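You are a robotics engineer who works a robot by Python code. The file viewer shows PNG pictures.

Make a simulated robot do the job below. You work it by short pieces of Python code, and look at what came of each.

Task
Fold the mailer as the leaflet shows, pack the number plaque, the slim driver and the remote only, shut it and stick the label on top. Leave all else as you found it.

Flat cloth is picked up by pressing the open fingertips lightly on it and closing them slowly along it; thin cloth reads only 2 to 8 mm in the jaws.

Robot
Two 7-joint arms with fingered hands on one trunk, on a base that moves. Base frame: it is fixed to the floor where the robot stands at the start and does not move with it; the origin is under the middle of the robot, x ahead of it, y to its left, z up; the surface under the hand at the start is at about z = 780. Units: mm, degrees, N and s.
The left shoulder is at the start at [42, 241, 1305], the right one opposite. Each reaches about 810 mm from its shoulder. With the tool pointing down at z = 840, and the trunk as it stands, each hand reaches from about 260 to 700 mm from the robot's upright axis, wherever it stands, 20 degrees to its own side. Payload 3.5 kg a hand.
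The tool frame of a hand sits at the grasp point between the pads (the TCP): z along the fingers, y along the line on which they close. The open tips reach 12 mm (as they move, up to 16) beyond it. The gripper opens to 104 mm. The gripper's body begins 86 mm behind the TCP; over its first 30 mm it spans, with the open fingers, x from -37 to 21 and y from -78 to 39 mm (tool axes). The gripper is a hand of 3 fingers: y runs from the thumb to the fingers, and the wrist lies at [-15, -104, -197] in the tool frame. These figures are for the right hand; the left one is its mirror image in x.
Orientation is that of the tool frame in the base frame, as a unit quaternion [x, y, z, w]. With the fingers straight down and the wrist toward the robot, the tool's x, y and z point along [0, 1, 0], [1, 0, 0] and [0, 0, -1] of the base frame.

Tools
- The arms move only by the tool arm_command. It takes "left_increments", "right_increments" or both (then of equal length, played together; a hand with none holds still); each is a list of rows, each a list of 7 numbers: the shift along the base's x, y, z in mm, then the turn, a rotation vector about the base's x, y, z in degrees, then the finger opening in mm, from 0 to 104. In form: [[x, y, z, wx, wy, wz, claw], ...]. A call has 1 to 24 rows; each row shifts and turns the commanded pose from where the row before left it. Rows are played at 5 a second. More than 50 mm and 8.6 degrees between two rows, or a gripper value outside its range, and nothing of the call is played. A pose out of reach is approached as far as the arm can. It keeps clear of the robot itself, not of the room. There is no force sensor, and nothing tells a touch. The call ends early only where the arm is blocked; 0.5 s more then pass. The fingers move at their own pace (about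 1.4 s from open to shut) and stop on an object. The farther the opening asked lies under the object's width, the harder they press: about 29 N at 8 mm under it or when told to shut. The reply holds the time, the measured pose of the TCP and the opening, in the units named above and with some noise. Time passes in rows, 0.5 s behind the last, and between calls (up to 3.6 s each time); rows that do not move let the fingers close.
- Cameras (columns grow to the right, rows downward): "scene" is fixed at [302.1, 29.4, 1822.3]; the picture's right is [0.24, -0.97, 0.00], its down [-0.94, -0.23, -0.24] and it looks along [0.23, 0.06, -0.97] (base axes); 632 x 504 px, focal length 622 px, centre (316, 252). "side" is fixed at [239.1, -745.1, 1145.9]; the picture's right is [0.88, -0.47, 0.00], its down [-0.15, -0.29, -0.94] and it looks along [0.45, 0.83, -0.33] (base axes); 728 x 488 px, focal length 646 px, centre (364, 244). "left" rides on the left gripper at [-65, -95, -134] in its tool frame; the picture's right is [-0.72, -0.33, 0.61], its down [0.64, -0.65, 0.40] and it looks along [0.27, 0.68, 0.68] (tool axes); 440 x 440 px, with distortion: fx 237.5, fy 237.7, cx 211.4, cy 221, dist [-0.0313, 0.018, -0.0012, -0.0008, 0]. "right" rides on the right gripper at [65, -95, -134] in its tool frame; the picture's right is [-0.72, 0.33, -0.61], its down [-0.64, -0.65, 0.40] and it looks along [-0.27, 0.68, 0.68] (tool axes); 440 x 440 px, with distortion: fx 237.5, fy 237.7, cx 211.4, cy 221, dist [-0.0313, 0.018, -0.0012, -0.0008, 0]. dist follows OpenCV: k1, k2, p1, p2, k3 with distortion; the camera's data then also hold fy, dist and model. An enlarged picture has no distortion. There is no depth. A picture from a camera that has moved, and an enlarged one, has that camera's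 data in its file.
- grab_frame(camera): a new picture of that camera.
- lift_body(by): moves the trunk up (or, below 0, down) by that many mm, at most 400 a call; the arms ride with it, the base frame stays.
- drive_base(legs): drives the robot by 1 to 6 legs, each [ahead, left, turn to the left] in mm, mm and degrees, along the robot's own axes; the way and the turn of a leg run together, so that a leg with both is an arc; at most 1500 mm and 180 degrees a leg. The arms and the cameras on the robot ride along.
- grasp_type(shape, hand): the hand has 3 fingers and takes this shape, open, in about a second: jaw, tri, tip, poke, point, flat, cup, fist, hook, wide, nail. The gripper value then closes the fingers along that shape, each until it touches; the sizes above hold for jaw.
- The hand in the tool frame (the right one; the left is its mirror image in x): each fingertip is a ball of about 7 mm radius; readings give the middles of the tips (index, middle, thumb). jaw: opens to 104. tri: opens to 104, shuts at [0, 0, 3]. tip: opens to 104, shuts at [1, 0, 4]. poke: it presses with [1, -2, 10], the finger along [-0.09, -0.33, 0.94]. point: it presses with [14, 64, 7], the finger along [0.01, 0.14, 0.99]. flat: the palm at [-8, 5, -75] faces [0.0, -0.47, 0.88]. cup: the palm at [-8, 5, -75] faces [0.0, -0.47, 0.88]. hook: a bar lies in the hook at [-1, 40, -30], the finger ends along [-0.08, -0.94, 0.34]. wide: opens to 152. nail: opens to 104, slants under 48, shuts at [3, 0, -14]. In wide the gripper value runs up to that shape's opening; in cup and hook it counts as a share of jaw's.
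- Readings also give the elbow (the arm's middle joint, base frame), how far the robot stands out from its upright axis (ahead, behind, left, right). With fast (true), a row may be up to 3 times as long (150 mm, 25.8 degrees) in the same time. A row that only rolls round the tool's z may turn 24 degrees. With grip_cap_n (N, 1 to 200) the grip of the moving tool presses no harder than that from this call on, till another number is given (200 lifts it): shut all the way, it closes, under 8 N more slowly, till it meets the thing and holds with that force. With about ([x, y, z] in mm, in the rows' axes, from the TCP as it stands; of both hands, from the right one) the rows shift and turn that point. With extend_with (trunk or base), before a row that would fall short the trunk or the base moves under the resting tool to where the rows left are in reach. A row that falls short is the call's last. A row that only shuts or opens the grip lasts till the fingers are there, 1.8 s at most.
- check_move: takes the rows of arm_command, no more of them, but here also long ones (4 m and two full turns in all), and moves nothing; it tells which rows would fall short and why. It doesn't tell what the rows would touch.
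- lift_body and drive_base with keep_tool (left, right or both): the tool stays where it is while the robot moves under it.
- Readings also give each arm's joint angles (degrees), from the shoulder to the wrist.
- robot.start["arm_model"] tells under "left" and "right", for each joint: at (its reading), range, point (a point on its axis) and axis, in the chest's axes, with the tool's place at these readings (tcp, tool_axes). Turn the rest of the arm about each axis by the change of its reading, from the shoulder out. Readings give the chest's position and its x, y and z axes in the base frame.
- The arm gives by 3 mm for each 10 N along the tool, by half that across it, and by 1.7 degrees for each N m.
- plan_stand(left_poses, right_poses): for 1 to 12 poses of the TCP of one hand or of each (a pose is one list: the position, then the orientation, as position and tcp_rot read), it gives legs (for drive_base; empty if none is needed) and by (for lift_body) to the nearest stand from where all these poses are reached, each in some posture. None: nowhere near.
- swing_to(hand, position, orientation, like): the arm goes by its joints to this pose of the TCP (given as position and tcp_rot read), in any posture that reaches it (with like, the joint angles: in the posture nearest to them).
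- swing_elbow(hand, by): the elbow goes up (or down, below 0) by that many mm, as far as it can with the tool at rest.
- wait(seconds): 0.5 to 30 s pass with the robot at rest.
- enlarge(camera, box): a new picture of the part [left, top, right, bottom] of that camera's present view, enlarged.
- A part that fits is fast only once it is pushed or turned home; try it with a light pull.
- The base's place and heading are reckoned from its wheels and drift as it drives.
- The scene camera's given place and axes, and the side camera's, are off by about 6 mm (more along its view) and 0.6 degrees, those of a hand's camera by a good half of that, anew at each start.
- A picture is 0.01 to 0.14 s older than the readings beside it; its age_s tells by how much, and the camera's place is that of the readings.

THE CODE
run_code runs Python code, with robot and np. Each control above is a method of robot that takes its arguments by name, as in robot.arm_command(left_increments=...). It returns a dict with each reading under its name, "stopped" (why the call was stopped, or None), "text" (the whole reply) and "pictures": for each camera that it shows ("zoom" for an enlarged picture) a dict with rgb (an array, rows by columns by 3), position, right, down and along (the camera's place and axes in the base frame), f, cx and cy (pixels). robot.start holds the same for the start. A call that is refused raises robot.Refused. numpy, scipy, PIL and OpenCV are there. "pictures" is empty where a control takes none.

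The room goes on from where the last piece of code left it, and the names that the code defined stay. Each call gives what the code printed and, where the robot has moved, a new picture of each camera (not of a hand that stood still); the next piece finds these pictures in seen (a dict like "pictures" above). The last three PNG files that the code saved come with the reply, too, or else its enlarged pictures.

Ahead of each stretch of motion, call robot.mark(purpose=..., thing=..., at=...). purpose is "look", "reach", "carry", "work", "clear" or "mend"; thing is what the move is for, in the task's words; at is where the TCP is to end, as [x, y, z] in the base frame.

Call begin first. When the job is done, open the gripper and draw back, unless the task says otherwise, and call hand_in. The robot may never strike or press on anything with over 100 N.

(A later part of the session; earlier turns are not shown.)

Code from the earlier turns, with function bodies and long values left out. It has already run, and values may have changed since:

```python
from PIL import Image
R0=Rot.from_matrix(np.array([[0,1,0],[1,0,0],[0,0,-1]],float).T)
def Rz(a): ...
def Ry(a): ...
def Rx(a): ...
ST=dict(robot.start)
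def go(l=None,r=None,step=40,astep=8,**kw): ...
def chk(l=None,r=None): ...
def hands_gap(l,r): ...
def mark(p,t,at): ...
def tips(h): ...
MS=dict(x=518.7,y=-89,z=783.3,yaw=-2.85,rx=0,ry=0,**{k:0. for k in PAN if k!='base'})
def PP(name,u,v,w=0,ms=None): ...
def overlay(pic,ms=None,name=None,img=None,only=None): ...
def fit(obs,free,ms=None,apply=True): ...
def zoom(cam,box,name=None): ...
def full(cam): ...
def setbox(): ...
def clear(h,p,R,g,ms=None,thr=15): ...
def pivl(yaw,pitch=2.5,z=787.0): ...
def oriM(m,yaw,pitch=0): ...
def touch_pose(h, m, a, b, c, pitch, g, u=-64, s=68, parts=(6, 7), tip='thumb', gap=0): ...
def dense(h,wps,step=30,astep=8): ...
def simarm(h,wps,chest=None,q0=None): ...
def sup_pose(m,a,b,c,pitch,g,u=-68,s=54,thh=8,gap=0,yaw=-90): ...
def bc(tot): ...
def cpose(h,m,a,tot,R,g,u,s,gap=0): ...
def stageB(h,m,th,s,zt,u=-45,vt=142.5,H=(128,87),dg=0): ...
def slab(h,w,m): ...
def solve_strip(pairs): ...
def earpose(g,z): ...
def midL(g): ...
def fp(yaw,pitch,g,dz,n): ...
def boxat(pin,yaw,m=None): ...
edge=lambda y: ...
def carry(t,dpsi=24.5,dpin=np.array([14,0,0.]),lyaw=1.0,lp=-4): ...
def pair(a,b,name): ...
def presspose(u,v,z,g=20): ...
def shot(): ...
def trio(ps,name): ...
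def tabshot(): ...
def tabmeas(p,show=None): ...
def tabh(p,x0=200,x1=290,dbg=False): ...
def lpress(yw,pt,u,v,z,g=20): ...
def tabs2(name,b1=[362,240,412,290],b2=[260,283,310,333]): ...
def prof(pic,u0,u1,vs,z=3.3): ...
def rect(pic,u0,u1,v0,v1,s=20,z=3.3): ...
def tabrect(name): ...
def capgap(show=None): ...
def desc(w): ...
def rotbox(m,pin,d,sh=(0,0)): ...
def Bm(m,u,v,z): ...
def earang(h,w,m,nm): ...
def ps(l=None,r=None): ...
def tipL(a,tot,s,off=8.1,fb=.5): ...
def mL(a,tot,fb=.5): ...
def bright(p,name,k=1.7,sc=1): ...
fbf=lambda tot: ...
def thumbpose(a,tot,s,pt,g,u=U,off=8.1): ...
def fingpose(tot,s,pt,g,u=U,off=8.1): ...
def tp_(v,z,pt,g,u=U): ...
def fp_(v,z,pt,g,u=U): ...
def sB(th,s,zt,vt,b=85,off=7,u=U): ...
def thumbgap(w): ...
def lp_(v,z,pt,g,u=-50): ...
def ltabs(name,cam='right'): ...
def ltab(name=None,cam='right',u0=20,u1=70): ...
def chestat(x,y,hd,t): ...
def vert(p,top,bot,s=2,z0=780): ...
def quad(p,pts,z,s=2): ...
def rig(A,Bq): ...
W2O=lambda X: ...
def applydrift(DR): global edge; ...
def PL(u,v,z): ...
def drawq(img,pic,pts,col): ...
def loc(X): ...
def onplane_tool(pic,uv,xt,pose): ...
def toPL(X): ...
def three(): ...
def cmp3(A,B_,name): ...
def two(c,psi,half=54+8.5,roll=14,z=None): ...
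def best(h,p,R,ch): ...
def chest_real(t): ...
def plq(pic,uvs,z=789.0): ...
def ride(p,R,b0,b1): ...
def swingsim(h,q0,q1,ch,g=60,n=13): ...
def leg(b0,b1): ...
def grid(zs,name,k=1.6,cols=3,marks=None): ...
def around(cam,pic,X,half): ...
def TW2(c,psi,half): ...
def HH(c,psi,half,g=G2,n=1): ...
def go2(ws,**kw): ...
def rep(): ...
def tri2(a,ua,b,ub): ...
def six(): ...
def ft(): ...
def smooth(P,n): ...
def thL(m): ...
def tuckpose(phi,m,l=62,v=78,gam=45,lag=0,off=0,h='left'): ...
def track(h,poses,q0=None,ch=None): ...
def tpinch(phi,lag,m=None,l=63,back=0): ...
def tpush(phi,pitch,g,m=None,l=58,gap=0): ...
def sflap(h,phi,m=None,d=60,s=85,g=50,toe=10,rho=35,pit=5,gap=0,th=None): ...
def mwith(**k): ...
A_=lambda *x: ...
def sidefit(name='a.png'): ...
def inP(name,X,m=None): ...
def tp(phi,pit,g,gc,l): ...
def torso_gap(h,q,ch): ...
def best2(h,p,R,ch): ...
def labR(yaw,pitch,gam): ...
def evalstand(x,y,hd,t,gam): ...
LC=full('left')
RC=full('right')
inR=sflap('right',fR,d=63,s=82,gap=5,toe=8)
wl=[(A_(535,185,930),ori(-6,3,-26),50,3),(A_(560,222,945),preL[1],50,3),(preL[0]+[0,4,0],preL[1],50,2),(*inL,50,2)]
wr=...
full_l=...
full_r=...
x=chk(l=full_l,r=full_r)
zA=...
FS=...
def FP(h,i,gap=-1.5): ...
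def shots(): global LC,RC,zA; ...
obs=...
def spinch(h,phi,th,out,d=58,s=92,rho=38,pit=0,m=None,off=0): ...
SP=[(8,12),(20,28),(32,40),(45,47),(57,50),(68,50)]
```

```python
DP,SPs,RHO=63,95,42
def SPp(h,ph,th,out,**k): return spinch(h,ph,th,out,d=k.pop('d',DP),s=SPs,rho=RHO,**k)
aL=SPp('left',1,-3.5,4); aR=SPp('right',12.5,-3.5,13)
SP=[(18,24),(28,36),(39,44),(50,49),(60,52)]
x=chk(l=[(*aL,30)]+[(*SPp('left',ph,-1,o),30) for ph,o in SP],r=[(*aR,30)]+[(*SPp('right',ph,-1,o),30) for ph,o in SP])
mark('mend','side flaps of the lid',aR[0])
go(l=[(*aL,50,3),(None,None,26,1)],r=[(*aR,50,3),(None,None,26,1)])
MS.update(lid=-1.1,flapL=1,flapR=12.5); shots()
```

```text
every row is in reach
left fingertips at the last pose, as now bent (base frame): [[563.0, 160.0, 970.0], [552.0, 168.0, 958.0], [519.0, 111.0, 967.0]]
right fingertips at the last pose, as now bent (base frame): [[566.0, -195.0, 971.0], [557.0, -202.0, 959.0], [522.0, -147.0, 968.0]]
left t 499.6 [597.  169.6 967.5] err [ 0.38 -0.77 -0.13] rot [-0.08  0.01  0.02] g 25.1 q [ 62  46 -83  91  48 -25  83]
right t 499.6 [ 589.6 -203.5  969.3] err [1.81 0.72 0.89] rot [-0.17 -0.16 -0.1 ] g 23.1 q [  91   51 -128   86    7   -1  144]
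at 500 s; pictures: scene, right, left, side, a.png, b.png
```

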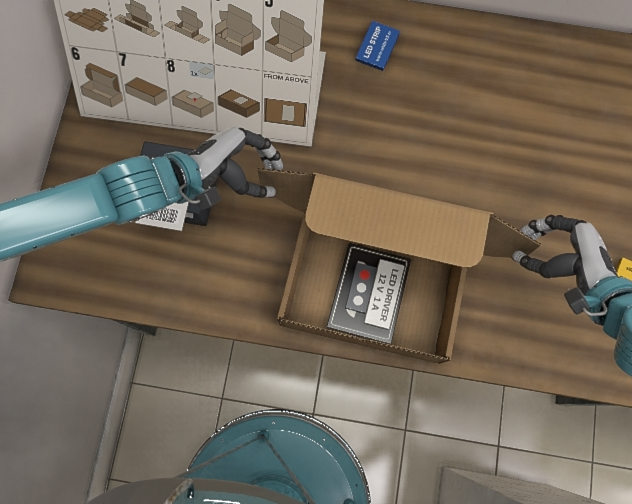

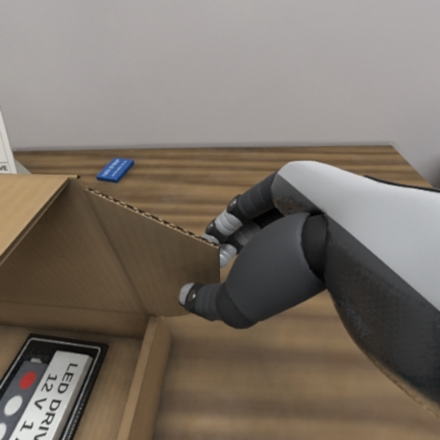

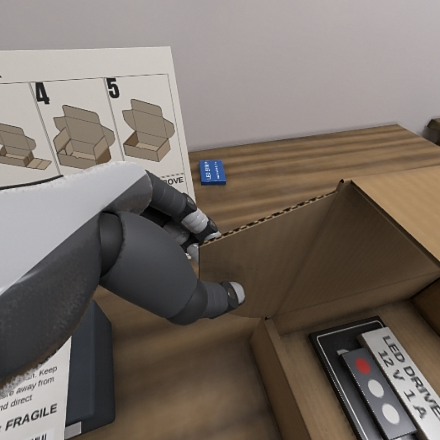

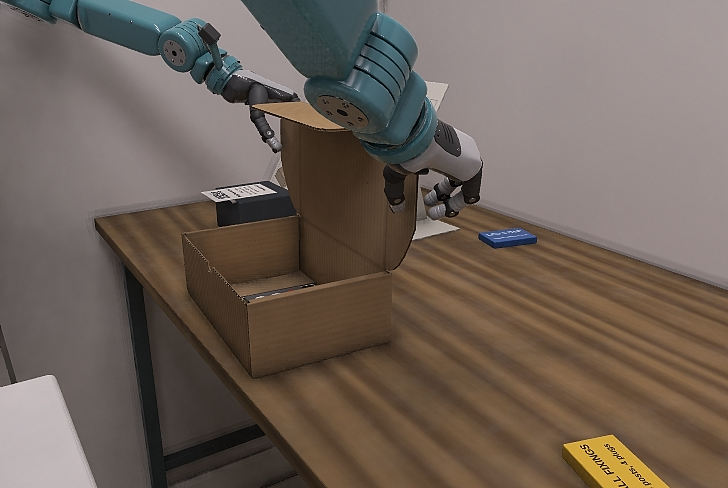

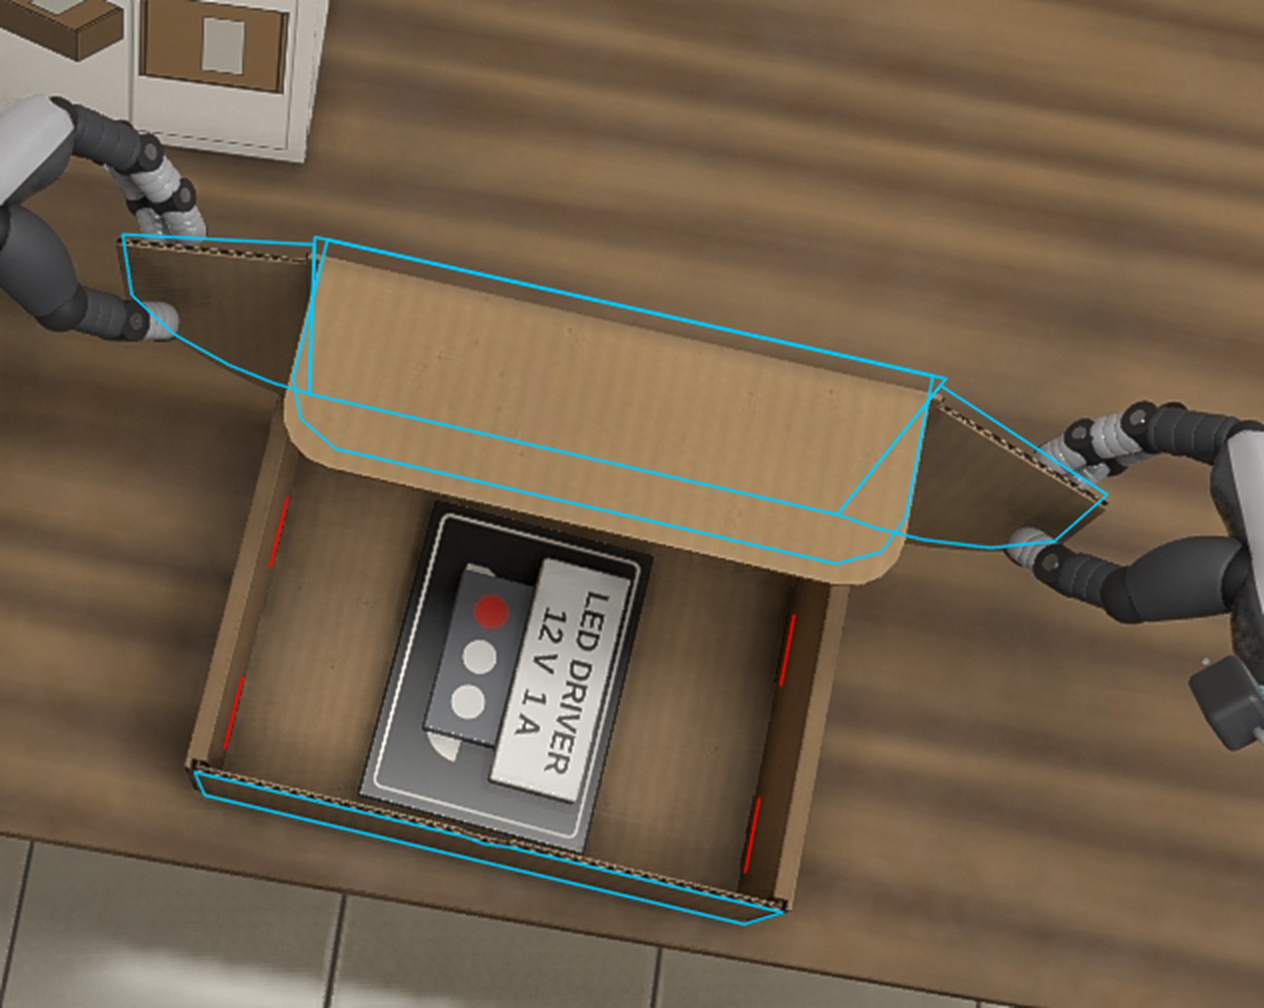

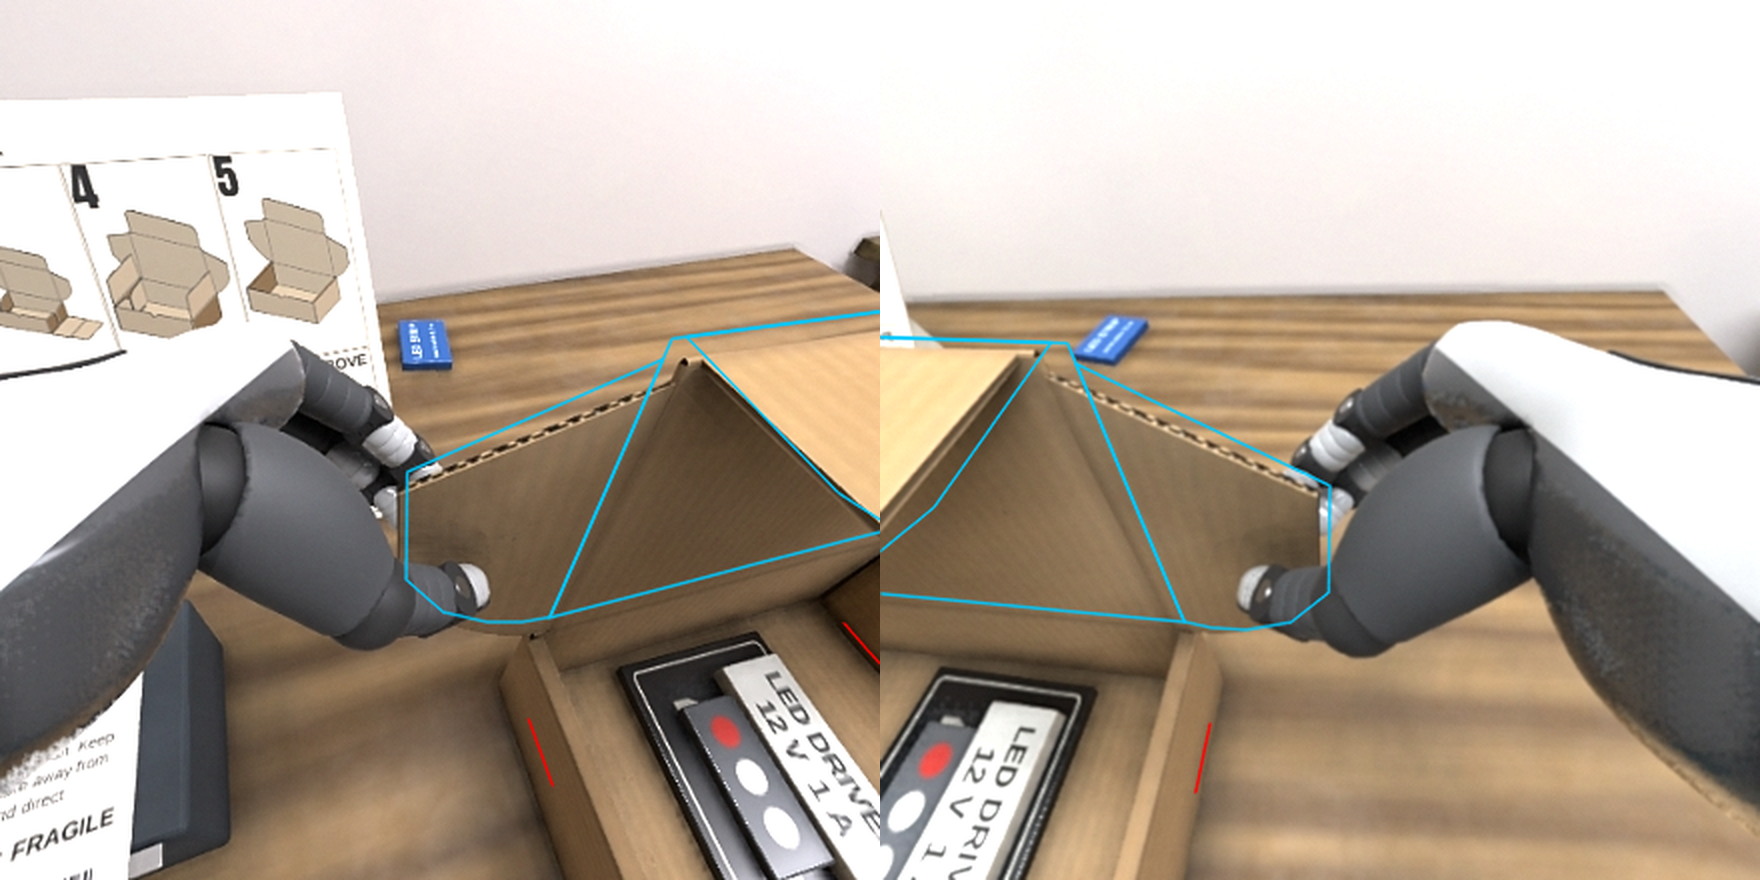

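```python
TH0=-1.7
go(l=[(*SPp('left',0.5,TH0,4,d=62),20,1),(None,None,0,3)],r=[(*SPp('right',12.5,TH0,13,d=62),20,1),(None,None,0,3)])
print(ST['left_fingertips'],ST['right_fingertips'])
mark('work','side flaps of the lid',SPp('right',60,0,52)[0])
SL=[(6,12,61),(13,20,60),(21,28,59),(30,36,58.5),(40,43,58.5)]; SR=[(15,20,61),(19,27,60),(24,33,59),(31,38,58.5),(40,43,58.5)]
go(l=[(*SPp('left',ph,TH0,o,d=d),0) for ph,o,d in SL],r=[(*SPp('right',ph,TH0,o,d=d),0) for ph,o,d in SR])
MS.update(lid=0.7,flapL=40,flapR=40); shots()
```

```text
left t 501.6 [595.1 169.1 967. ] err [ 0.97 -0.23 -0.76] rot [-0.04  0.28  0.09] g 0.0 q [ 59  46 -81  92  44 -25  85]
right t 501.6 [ 586.2 -202.2  968.3] err [1.29 1.07 0.15] rot [ 0.33  0.2  -0.11] g 0.0 q [  88   53 -123   87    6   -3  142]
[[-6.4, 2.6, 3.3], [12.2, 5.1, 3.0], [0.3, -8.4, 2.3]] [[6.2, 4.4, 4.7], [-11.5, 7.2, 3.8], [0.2, -5.5, 2.0]]
left t 503.1 [556.8 155.1 969.4] err [1.32 3.05 0.49] rot [ 0.3  -0.27  0.2 ] g 0.0 q [ 38  33 -64 111  -4 -78 128]
right t 503.1 [ 560.  -190.4  970.2] err [ 0.81 -2.49  1.29] rot [-0.48 -0.1  -0.45] g 0.0 q [  78   54 -112  109    6  -51  154]
at 503 s; pictures: scene, right, left, side, a.png, b.png
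```

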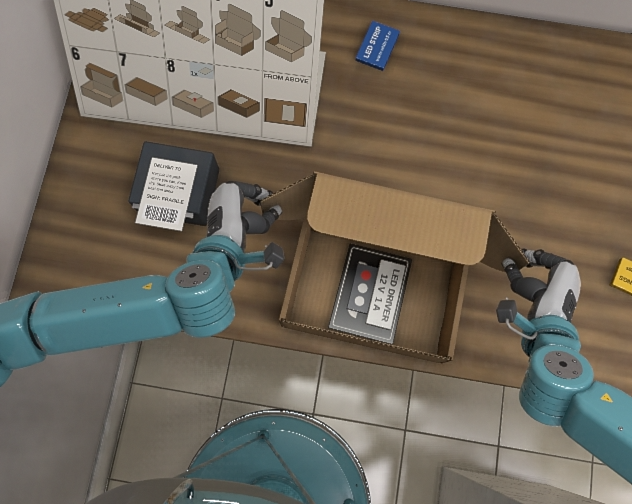

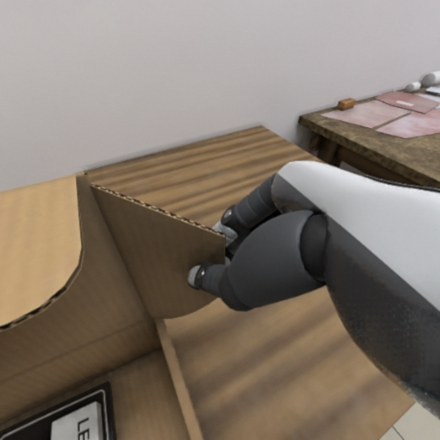

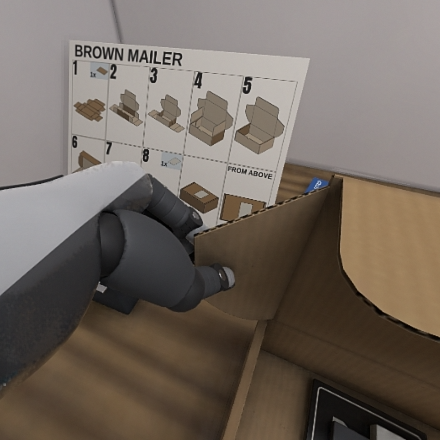

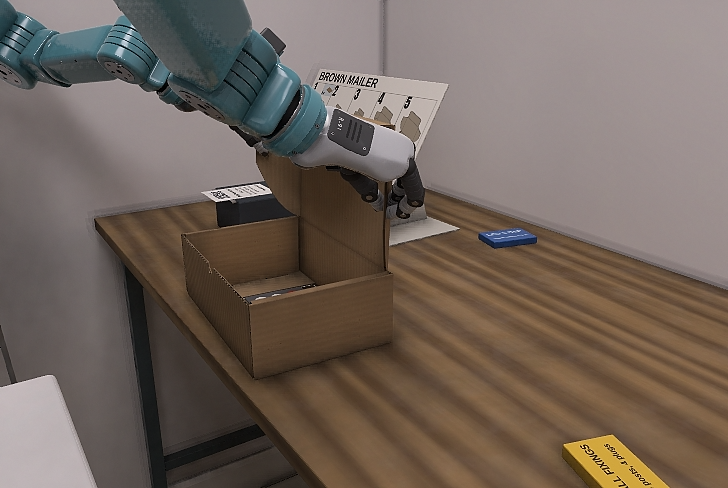

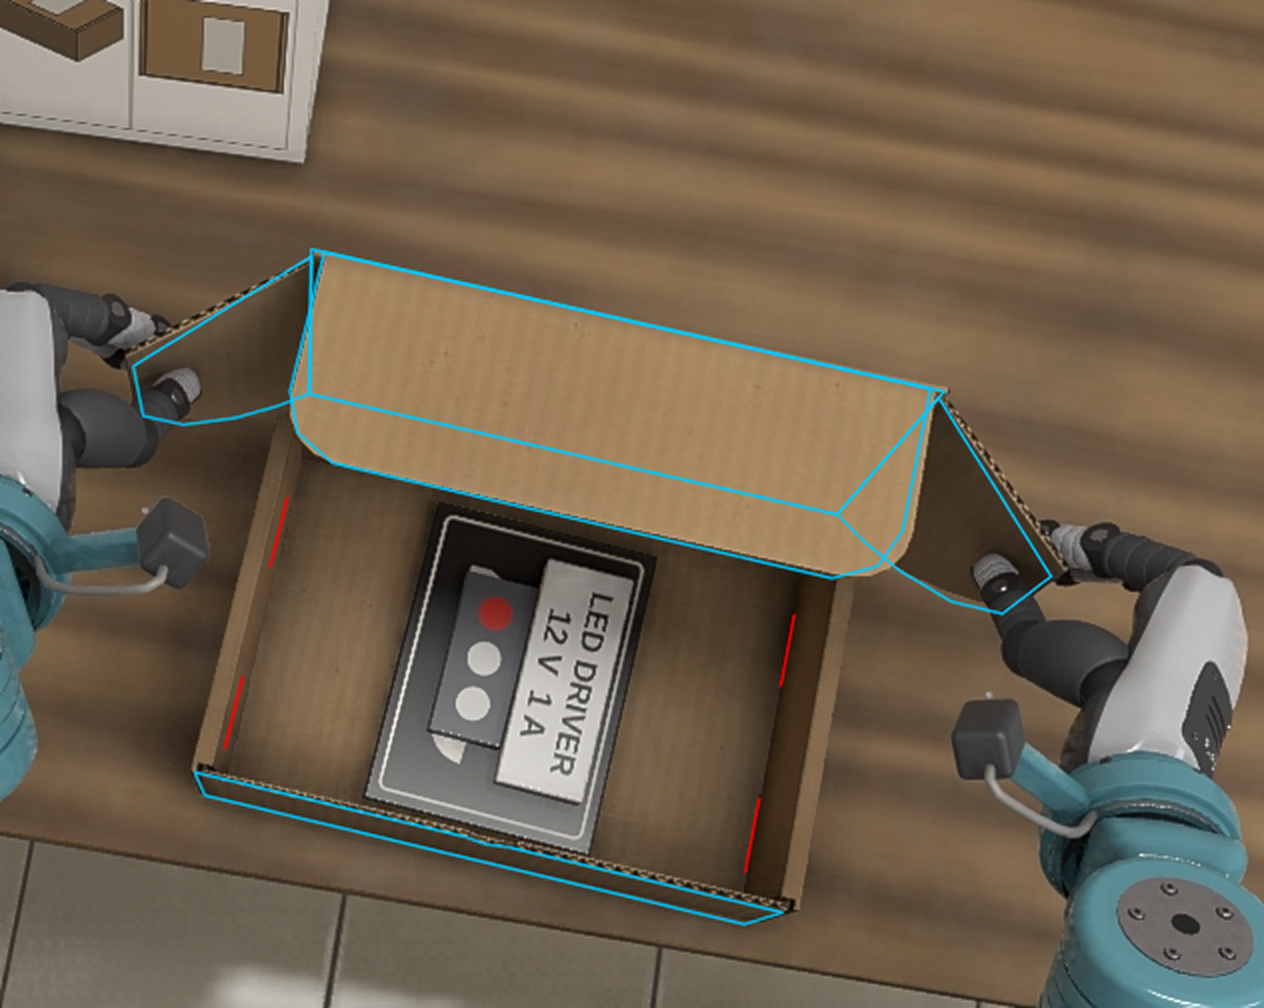

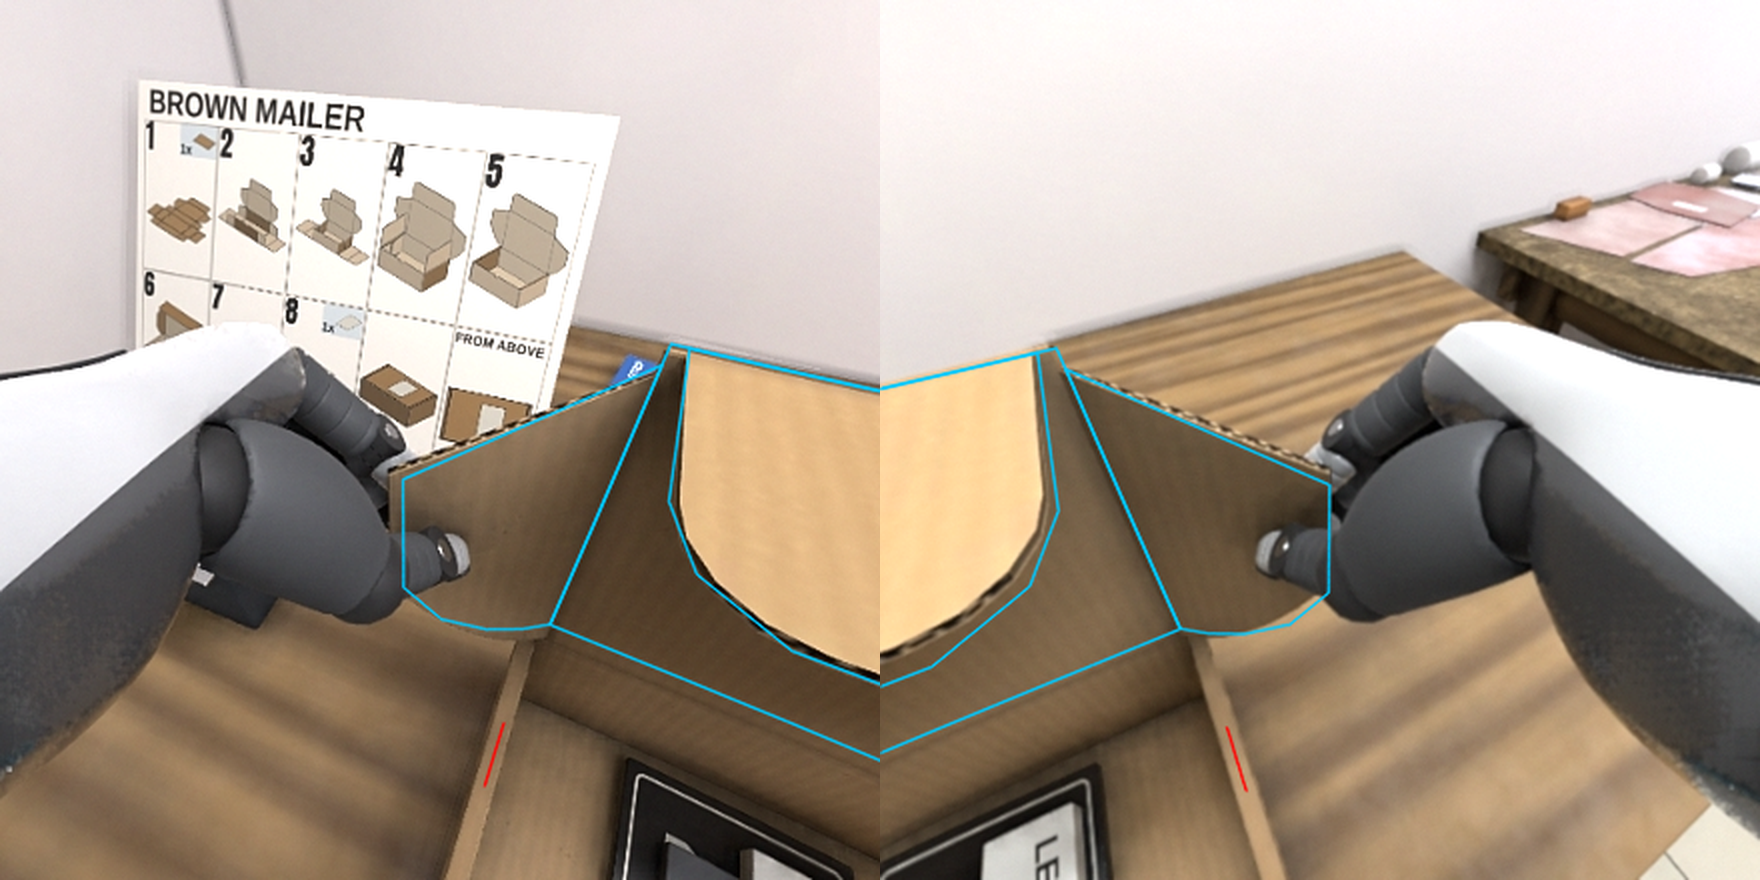

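```python
MS.update(y=-19.8); setbox()
S2=[(50,49,58.5),(60,54,59),(70,57,59.5)]
# (phi, out, g for geometry, g command, d, s, rho)
S3=[(73,57,10,8,55,99,42),(76,56,22,20,54,100,42),(79,53,35,33,52,101,41),(82,47,47,46,50,102,40),(85,39,50,50,48,103,39),(88,31,50,50,46,105,38),(91,23,50,50,44,107,37),(94,15,50,50,42,109,36),(97,7,50,50,40,111,35),(100,-1,50,50,38,112,35),(103,-8,50,50,36,113,35)]
def S3p(h,k,th=TH0,gap=-2):
    ph,out,g,gc,d,s,rho=k; return (*sflap(h,ph,d=d,s=s,g=g,toe=-out,rho=rho,pit=0,gap=gap,th=th),gc)
for ph,o,d in S2: print(ph,clear('left',*SPp('left',ph,TH0,o,d=d),3,mwith(flapL=ph-2),thr=12))
for k in S3: print(k[:3],clear('left',*S3p('left',k)[:2],k[2],mwith(flapL=k[0]-3),thr=14))
for th in (20,40,56):
    k=(103,-8,50,50,35,114,35); print(th,clear('left',*S3p('left',k,th=th)[:2],50,mwith(flapL=98,lid=th+2.4),thr=18))
x=chk(l=[(*SPp('left',ph,TH0,o,d=d),0) for ph,o,d in S2]+[S3p('left',k) for k in S3],r=[(*SPp('right',ph,TH0,o,d=d),0) for ph,o,d in S2]+[S3p('right',k) for k in S3])
```

```text
50 flapL/m3-_3 flapL/i3-_3 flapL/t3+1 flapL/t2+3 flapL/m2-7 flapL/i2-7
60 flapL/i3-_3 flapL/m3-_3 flapL/t3+1 flapL/t2+2 flapL/i2-8 flapL/m2-8
70 flapL/i3-_4 flapL/m3-_2 flapL/t2+_0 flapL/t3+1 flapL/i2-8 flapL/m2-10
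(73, 57, 10) flapL/i3-_6 flapL/m3-_3 flapL/i2-6 flapL/t2+7 flapL/m2-9 flapL/t3+9
(76, 56, 22) flapL/i3-_6 flapL/m3-_2 flapL/i2-6 flapL/m2-10
(79, 53, 35) flapL/i3-_6 flapL/m3-_1 flapL/i2-6 flapL/m2-11
(82, 47, 47) flapL/i3-_6 flapL/m3-1 flapL/i2-6 flapL/m2-13
(85, 39, 50) flapL/i3-_5 flapL/m3-4 flapL/i2-7
(88, 31, 50) flapL/i3-_5 flapL/m3-6 flapL/i2-7
(91, 23, 50) flapL/i3-_5 flapL/i2-6 flapL/m3-7
(94, 15, 50) flapL/i3-_5 flapL/i2-5 flapL/m3-9
(97, 7, 50) flapL/i3-_5 flapL/i2-4 flapL/m3-9
(100, -1, 50) flapL/i3-_4 flapL/i2-2 flapL/m3-9
(103, -8, 50) flapL/i3-_4 flapL/i2-1 flapL/m3-9 flapL/i1-13
20 flapL/i3-_5 flapL/i2-_1 flapL/m3-8 flapL/i1-11 lid/i2+13 flapL/m2-13 lid/i1+14
40 flapL/i3-_5 flapL/i2-_1 flapL/m3-9 lid/i2+10 flapL/i1-10 lid/i1+13 flapL/m2-13
56 flapL/i3-_5 flapL/i2-_1 lid/i2+9 flapL/m3-9 flapL/i1-10 lid/i1-13 flapL/m2-14
every row is in reach
left fingertips at the last pose, as now bent (base frame): [[530.0, 107.0, 985.0], [533.0, 118.0, 977.0], [521.0, 115.0, 982.0]]
right fingertips at the last pose, as now bent (base frame): [[535.0, -144.0, 985.0], [539.0, -156.0, 976.0], [526.0, -152.0, 983.0]]
at 503 s; pictures: scene, side
```

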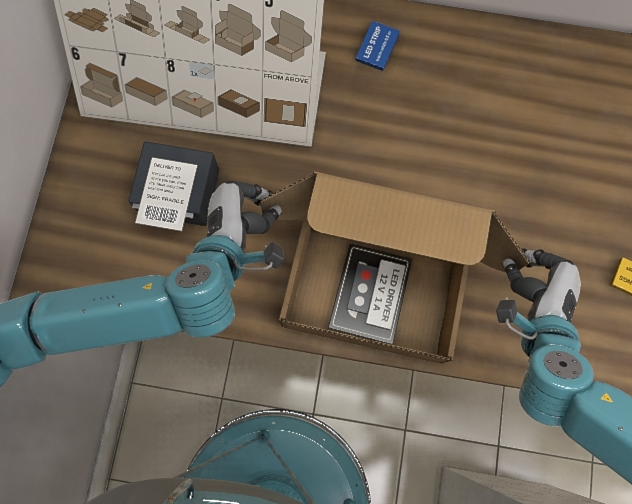

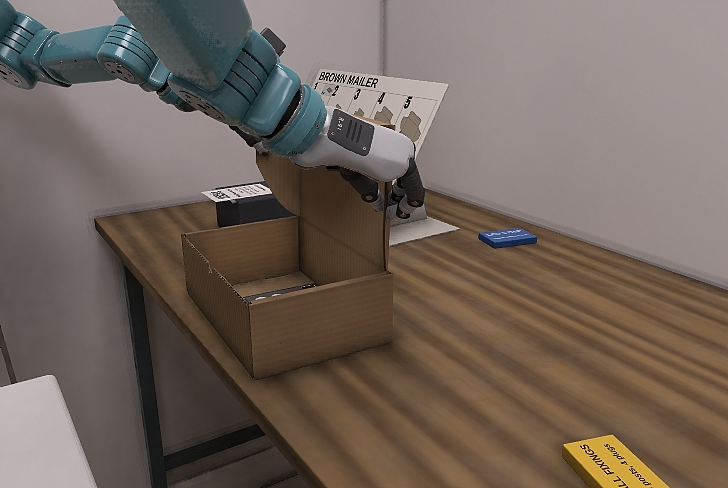

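```python
S3=[(73,57,10,8,55,99,42),(76,56,22,20,54.5,99,42),(79,53,35,33,54,99,41),(82,47,47,46,53,99.5,40),(85,39,50,50,51.5,100,39),(88,31,50,50,50,100,38),(91,23,50,50,48.5,100,37),(94,15,50,50,47,100,36),(97,7,50,50,45.5,100,35),(100,-1,50,50,44,100,35),(103,-8,50,50,43,100,35)]
go(l=[(*SPp('left',ph,TH0,o,d=d),0) for ph,o,d in S2]+[S3p('left',k) for k in S3[:6]],r=[(*SPp('right',ph,TH0,o,d=d),0) for ph,o,d in S2]+[S3p('right',k) for k in S3[:6]])
MS.update(lid=0.7,flapL=84,flapR=84); shots()
print([inP('flapL',t)-[175,122.5,0] for t in tips('left')]); print([inP('flapR',t)-[175,-122.5,0] for t in tips('right')])
```

```text
left t 505.9 [513.1 102.1 969.8] err [-0.37  0.1  -0.91] rot [-0.12  0.07 -0.06] g 52.5 q [ 40  32 -70 116  -2 -77 122]
right t 505.9 [ 518.8 -140.8  972.5] err [2.68 0.5  1.79] rot [-0.18 -0.02 -0.18] g 53.0 q [  68   56 -100  117    6  -52  138]
[array([99.3, 48.8, -5.8]), array([ 88.5,  58.3, -15.6]), array([ 93.8, 104.6,  30.5])]
[array([102.3, -41.3,  -8.9]), array([ 91.5, -55.7, -14.7]), array([  97. , -102.4,   31.5])]
at 506 s; pictures: scene, right, left, side, a.png, b.png
```

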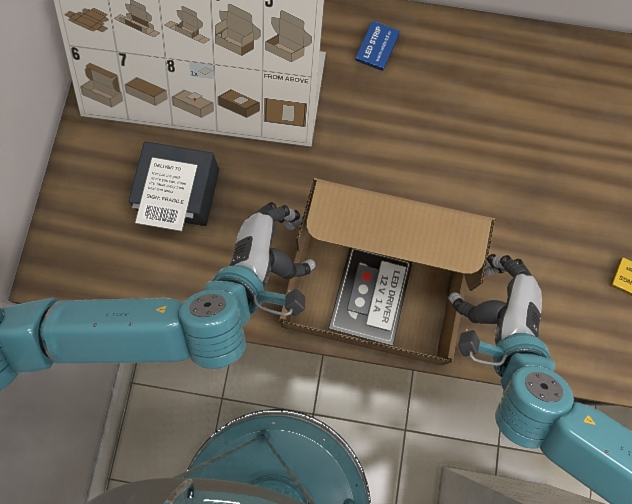

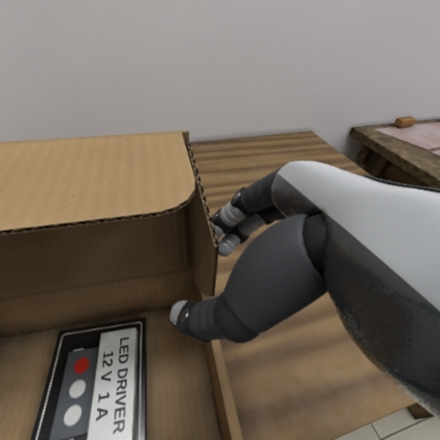

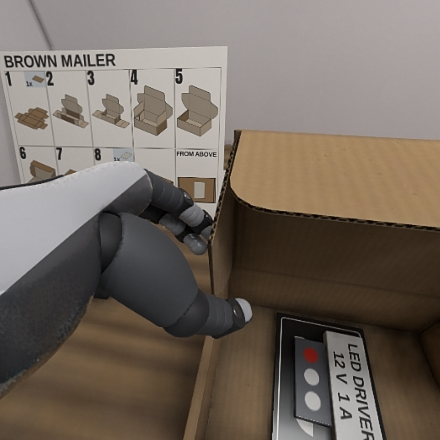

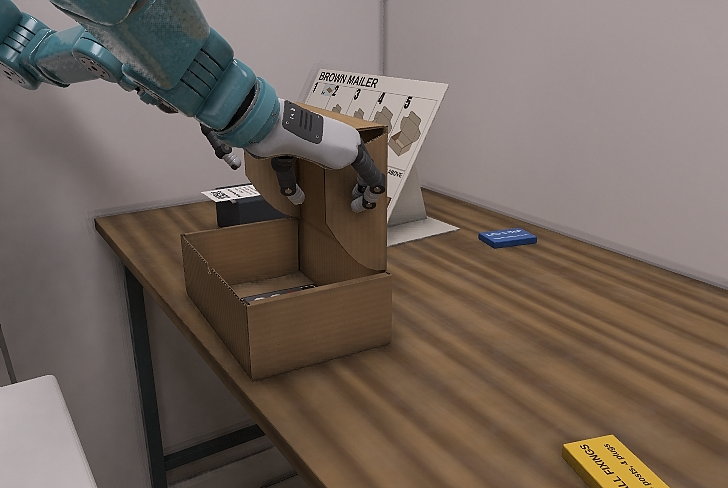

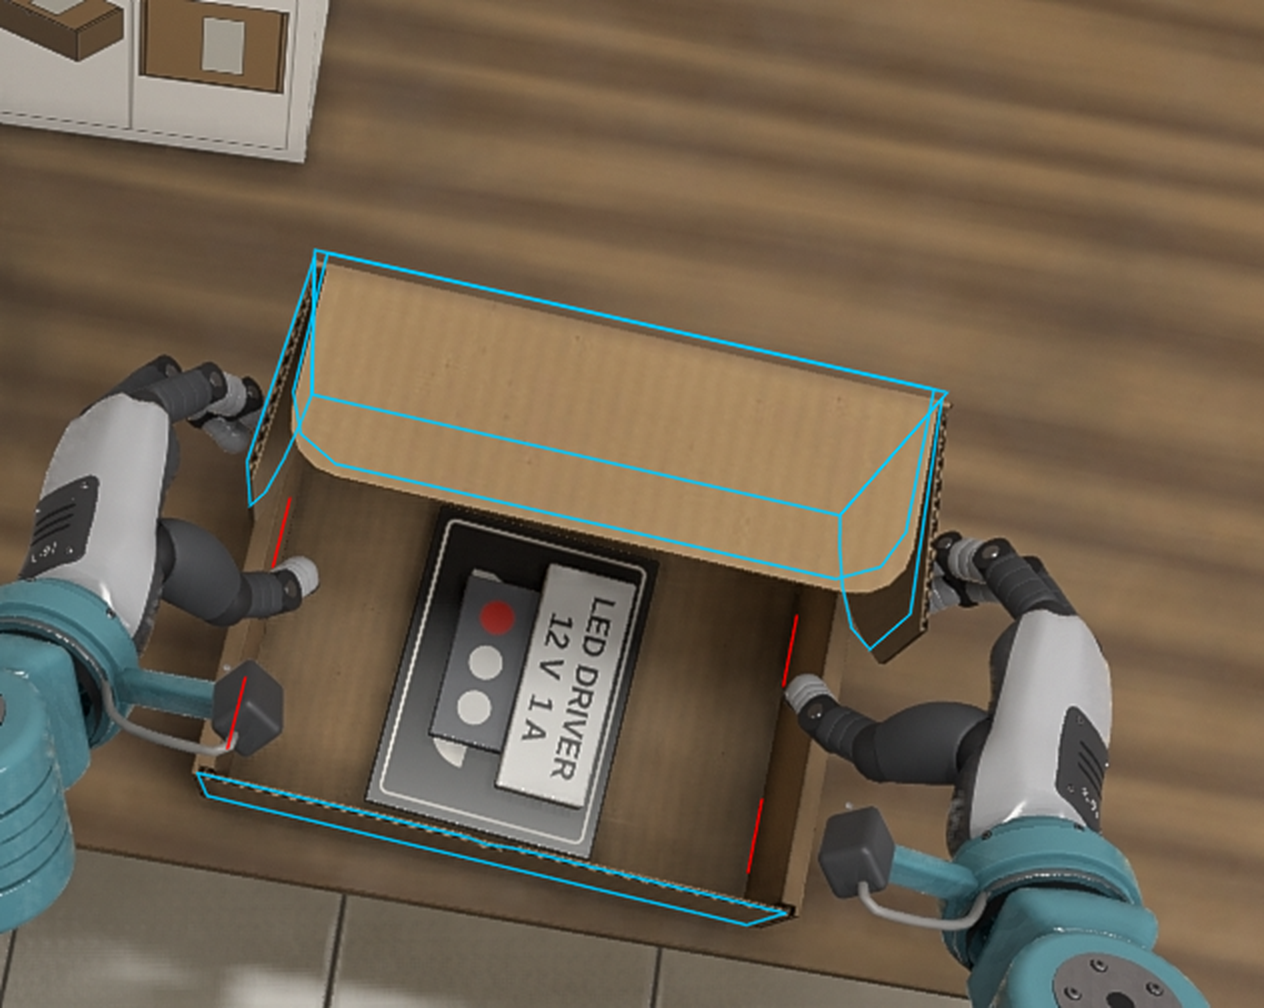

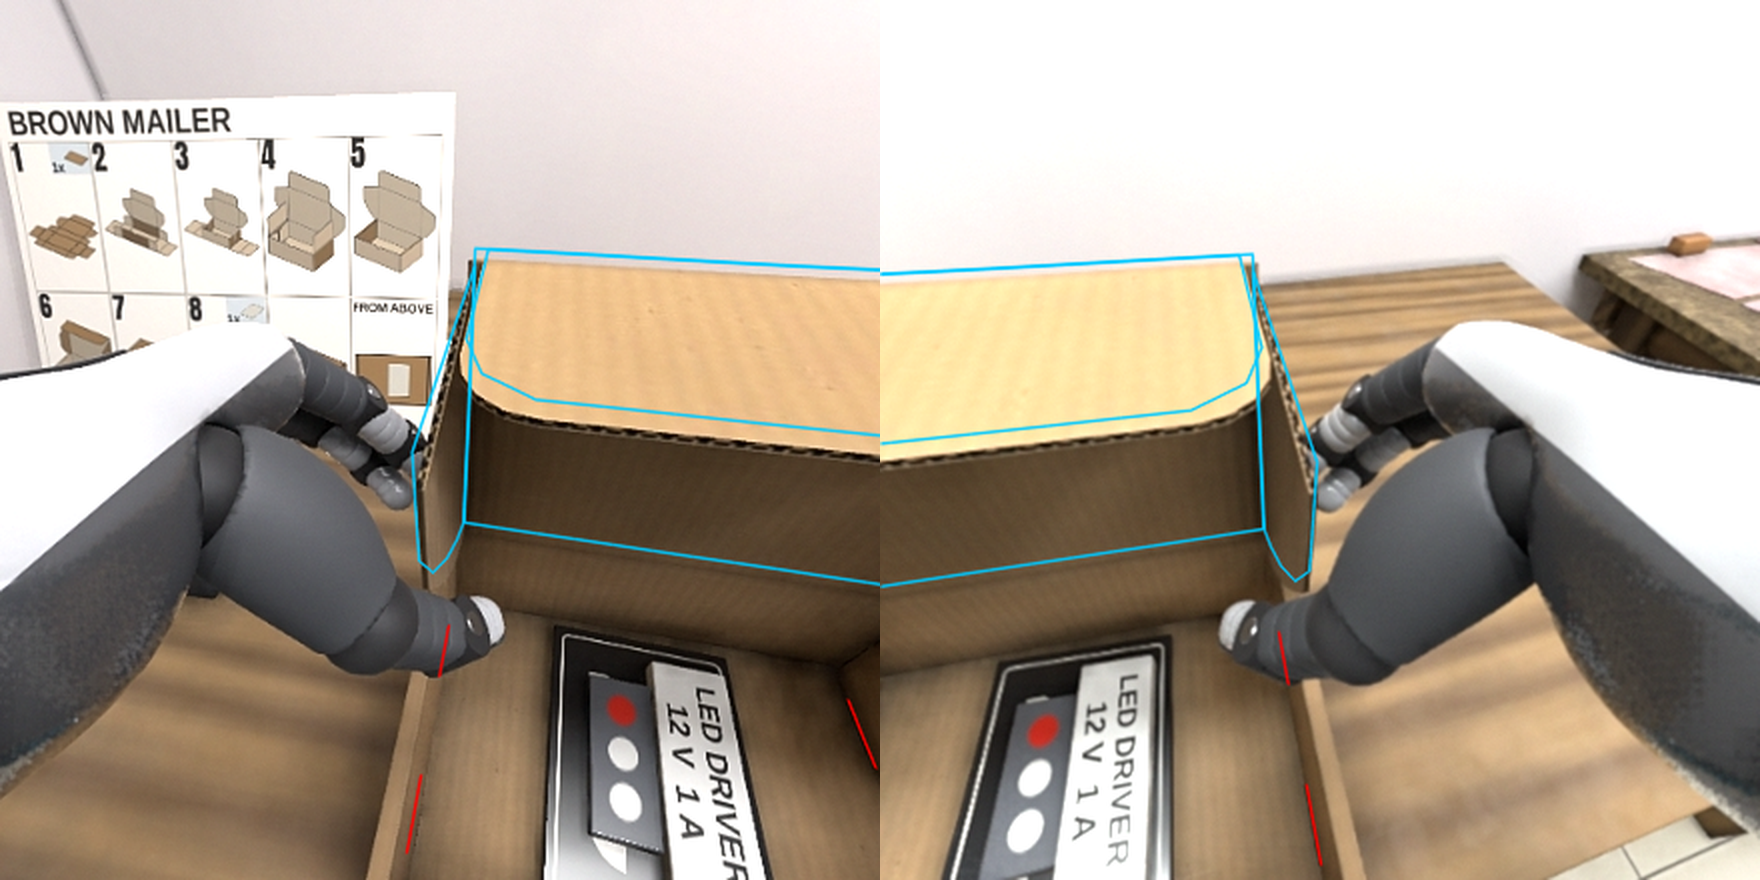

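```python
S4=[(92,23,50,50,48.5,100,37),(96,15,50,50,47,100,36),(100,7,50,50,45.5,100,35),(103,0,50,50,44.5,100,35),(106,-6,50,50,44,100,35)]
addR=lambda k,a=3:(k[0]+a,)+k[1:]
go(l=[S3p('left',k) for k in S4],r=[S3p('right',addR(k)) for k in S4])
MS.update(lid=1.5,flapL=102,flapR=102); shots()
print([inP('flapL',t)-[175,122.5,0] for t in tips('left')]); print([inP('flapR',t)-[175,-122.5,0] for t in tips('right')])
```

```text
left t 508.7 [519.8 109.  970.3] err [ 1.34  0.31 -0.62] rot [ 0.23 -0.02 -0.06] g 49.8 q [ 55  44 -79 107  33 -39  86]
right t 508.7 [ 522.3 -145.   971.9] err [0.78 0.55 0.99] rot [ 0.12  0.01 -0.16] g 49.2 q [  96   51 -133   98   33   -1  103]
[array([98.8, 42.3, -4.2]), array([ 89.7,  37.7, -17.6]), array([ 95.6, 101.2, -28.9])]
[array([101.2, -43.4,  -1.6]), array([ 92.1, -38.6, -14.6]), array([  97.8, -103.3,  -26. ])]
at 509 s; pictures: scene, right, left, side, a.png, b.png
```

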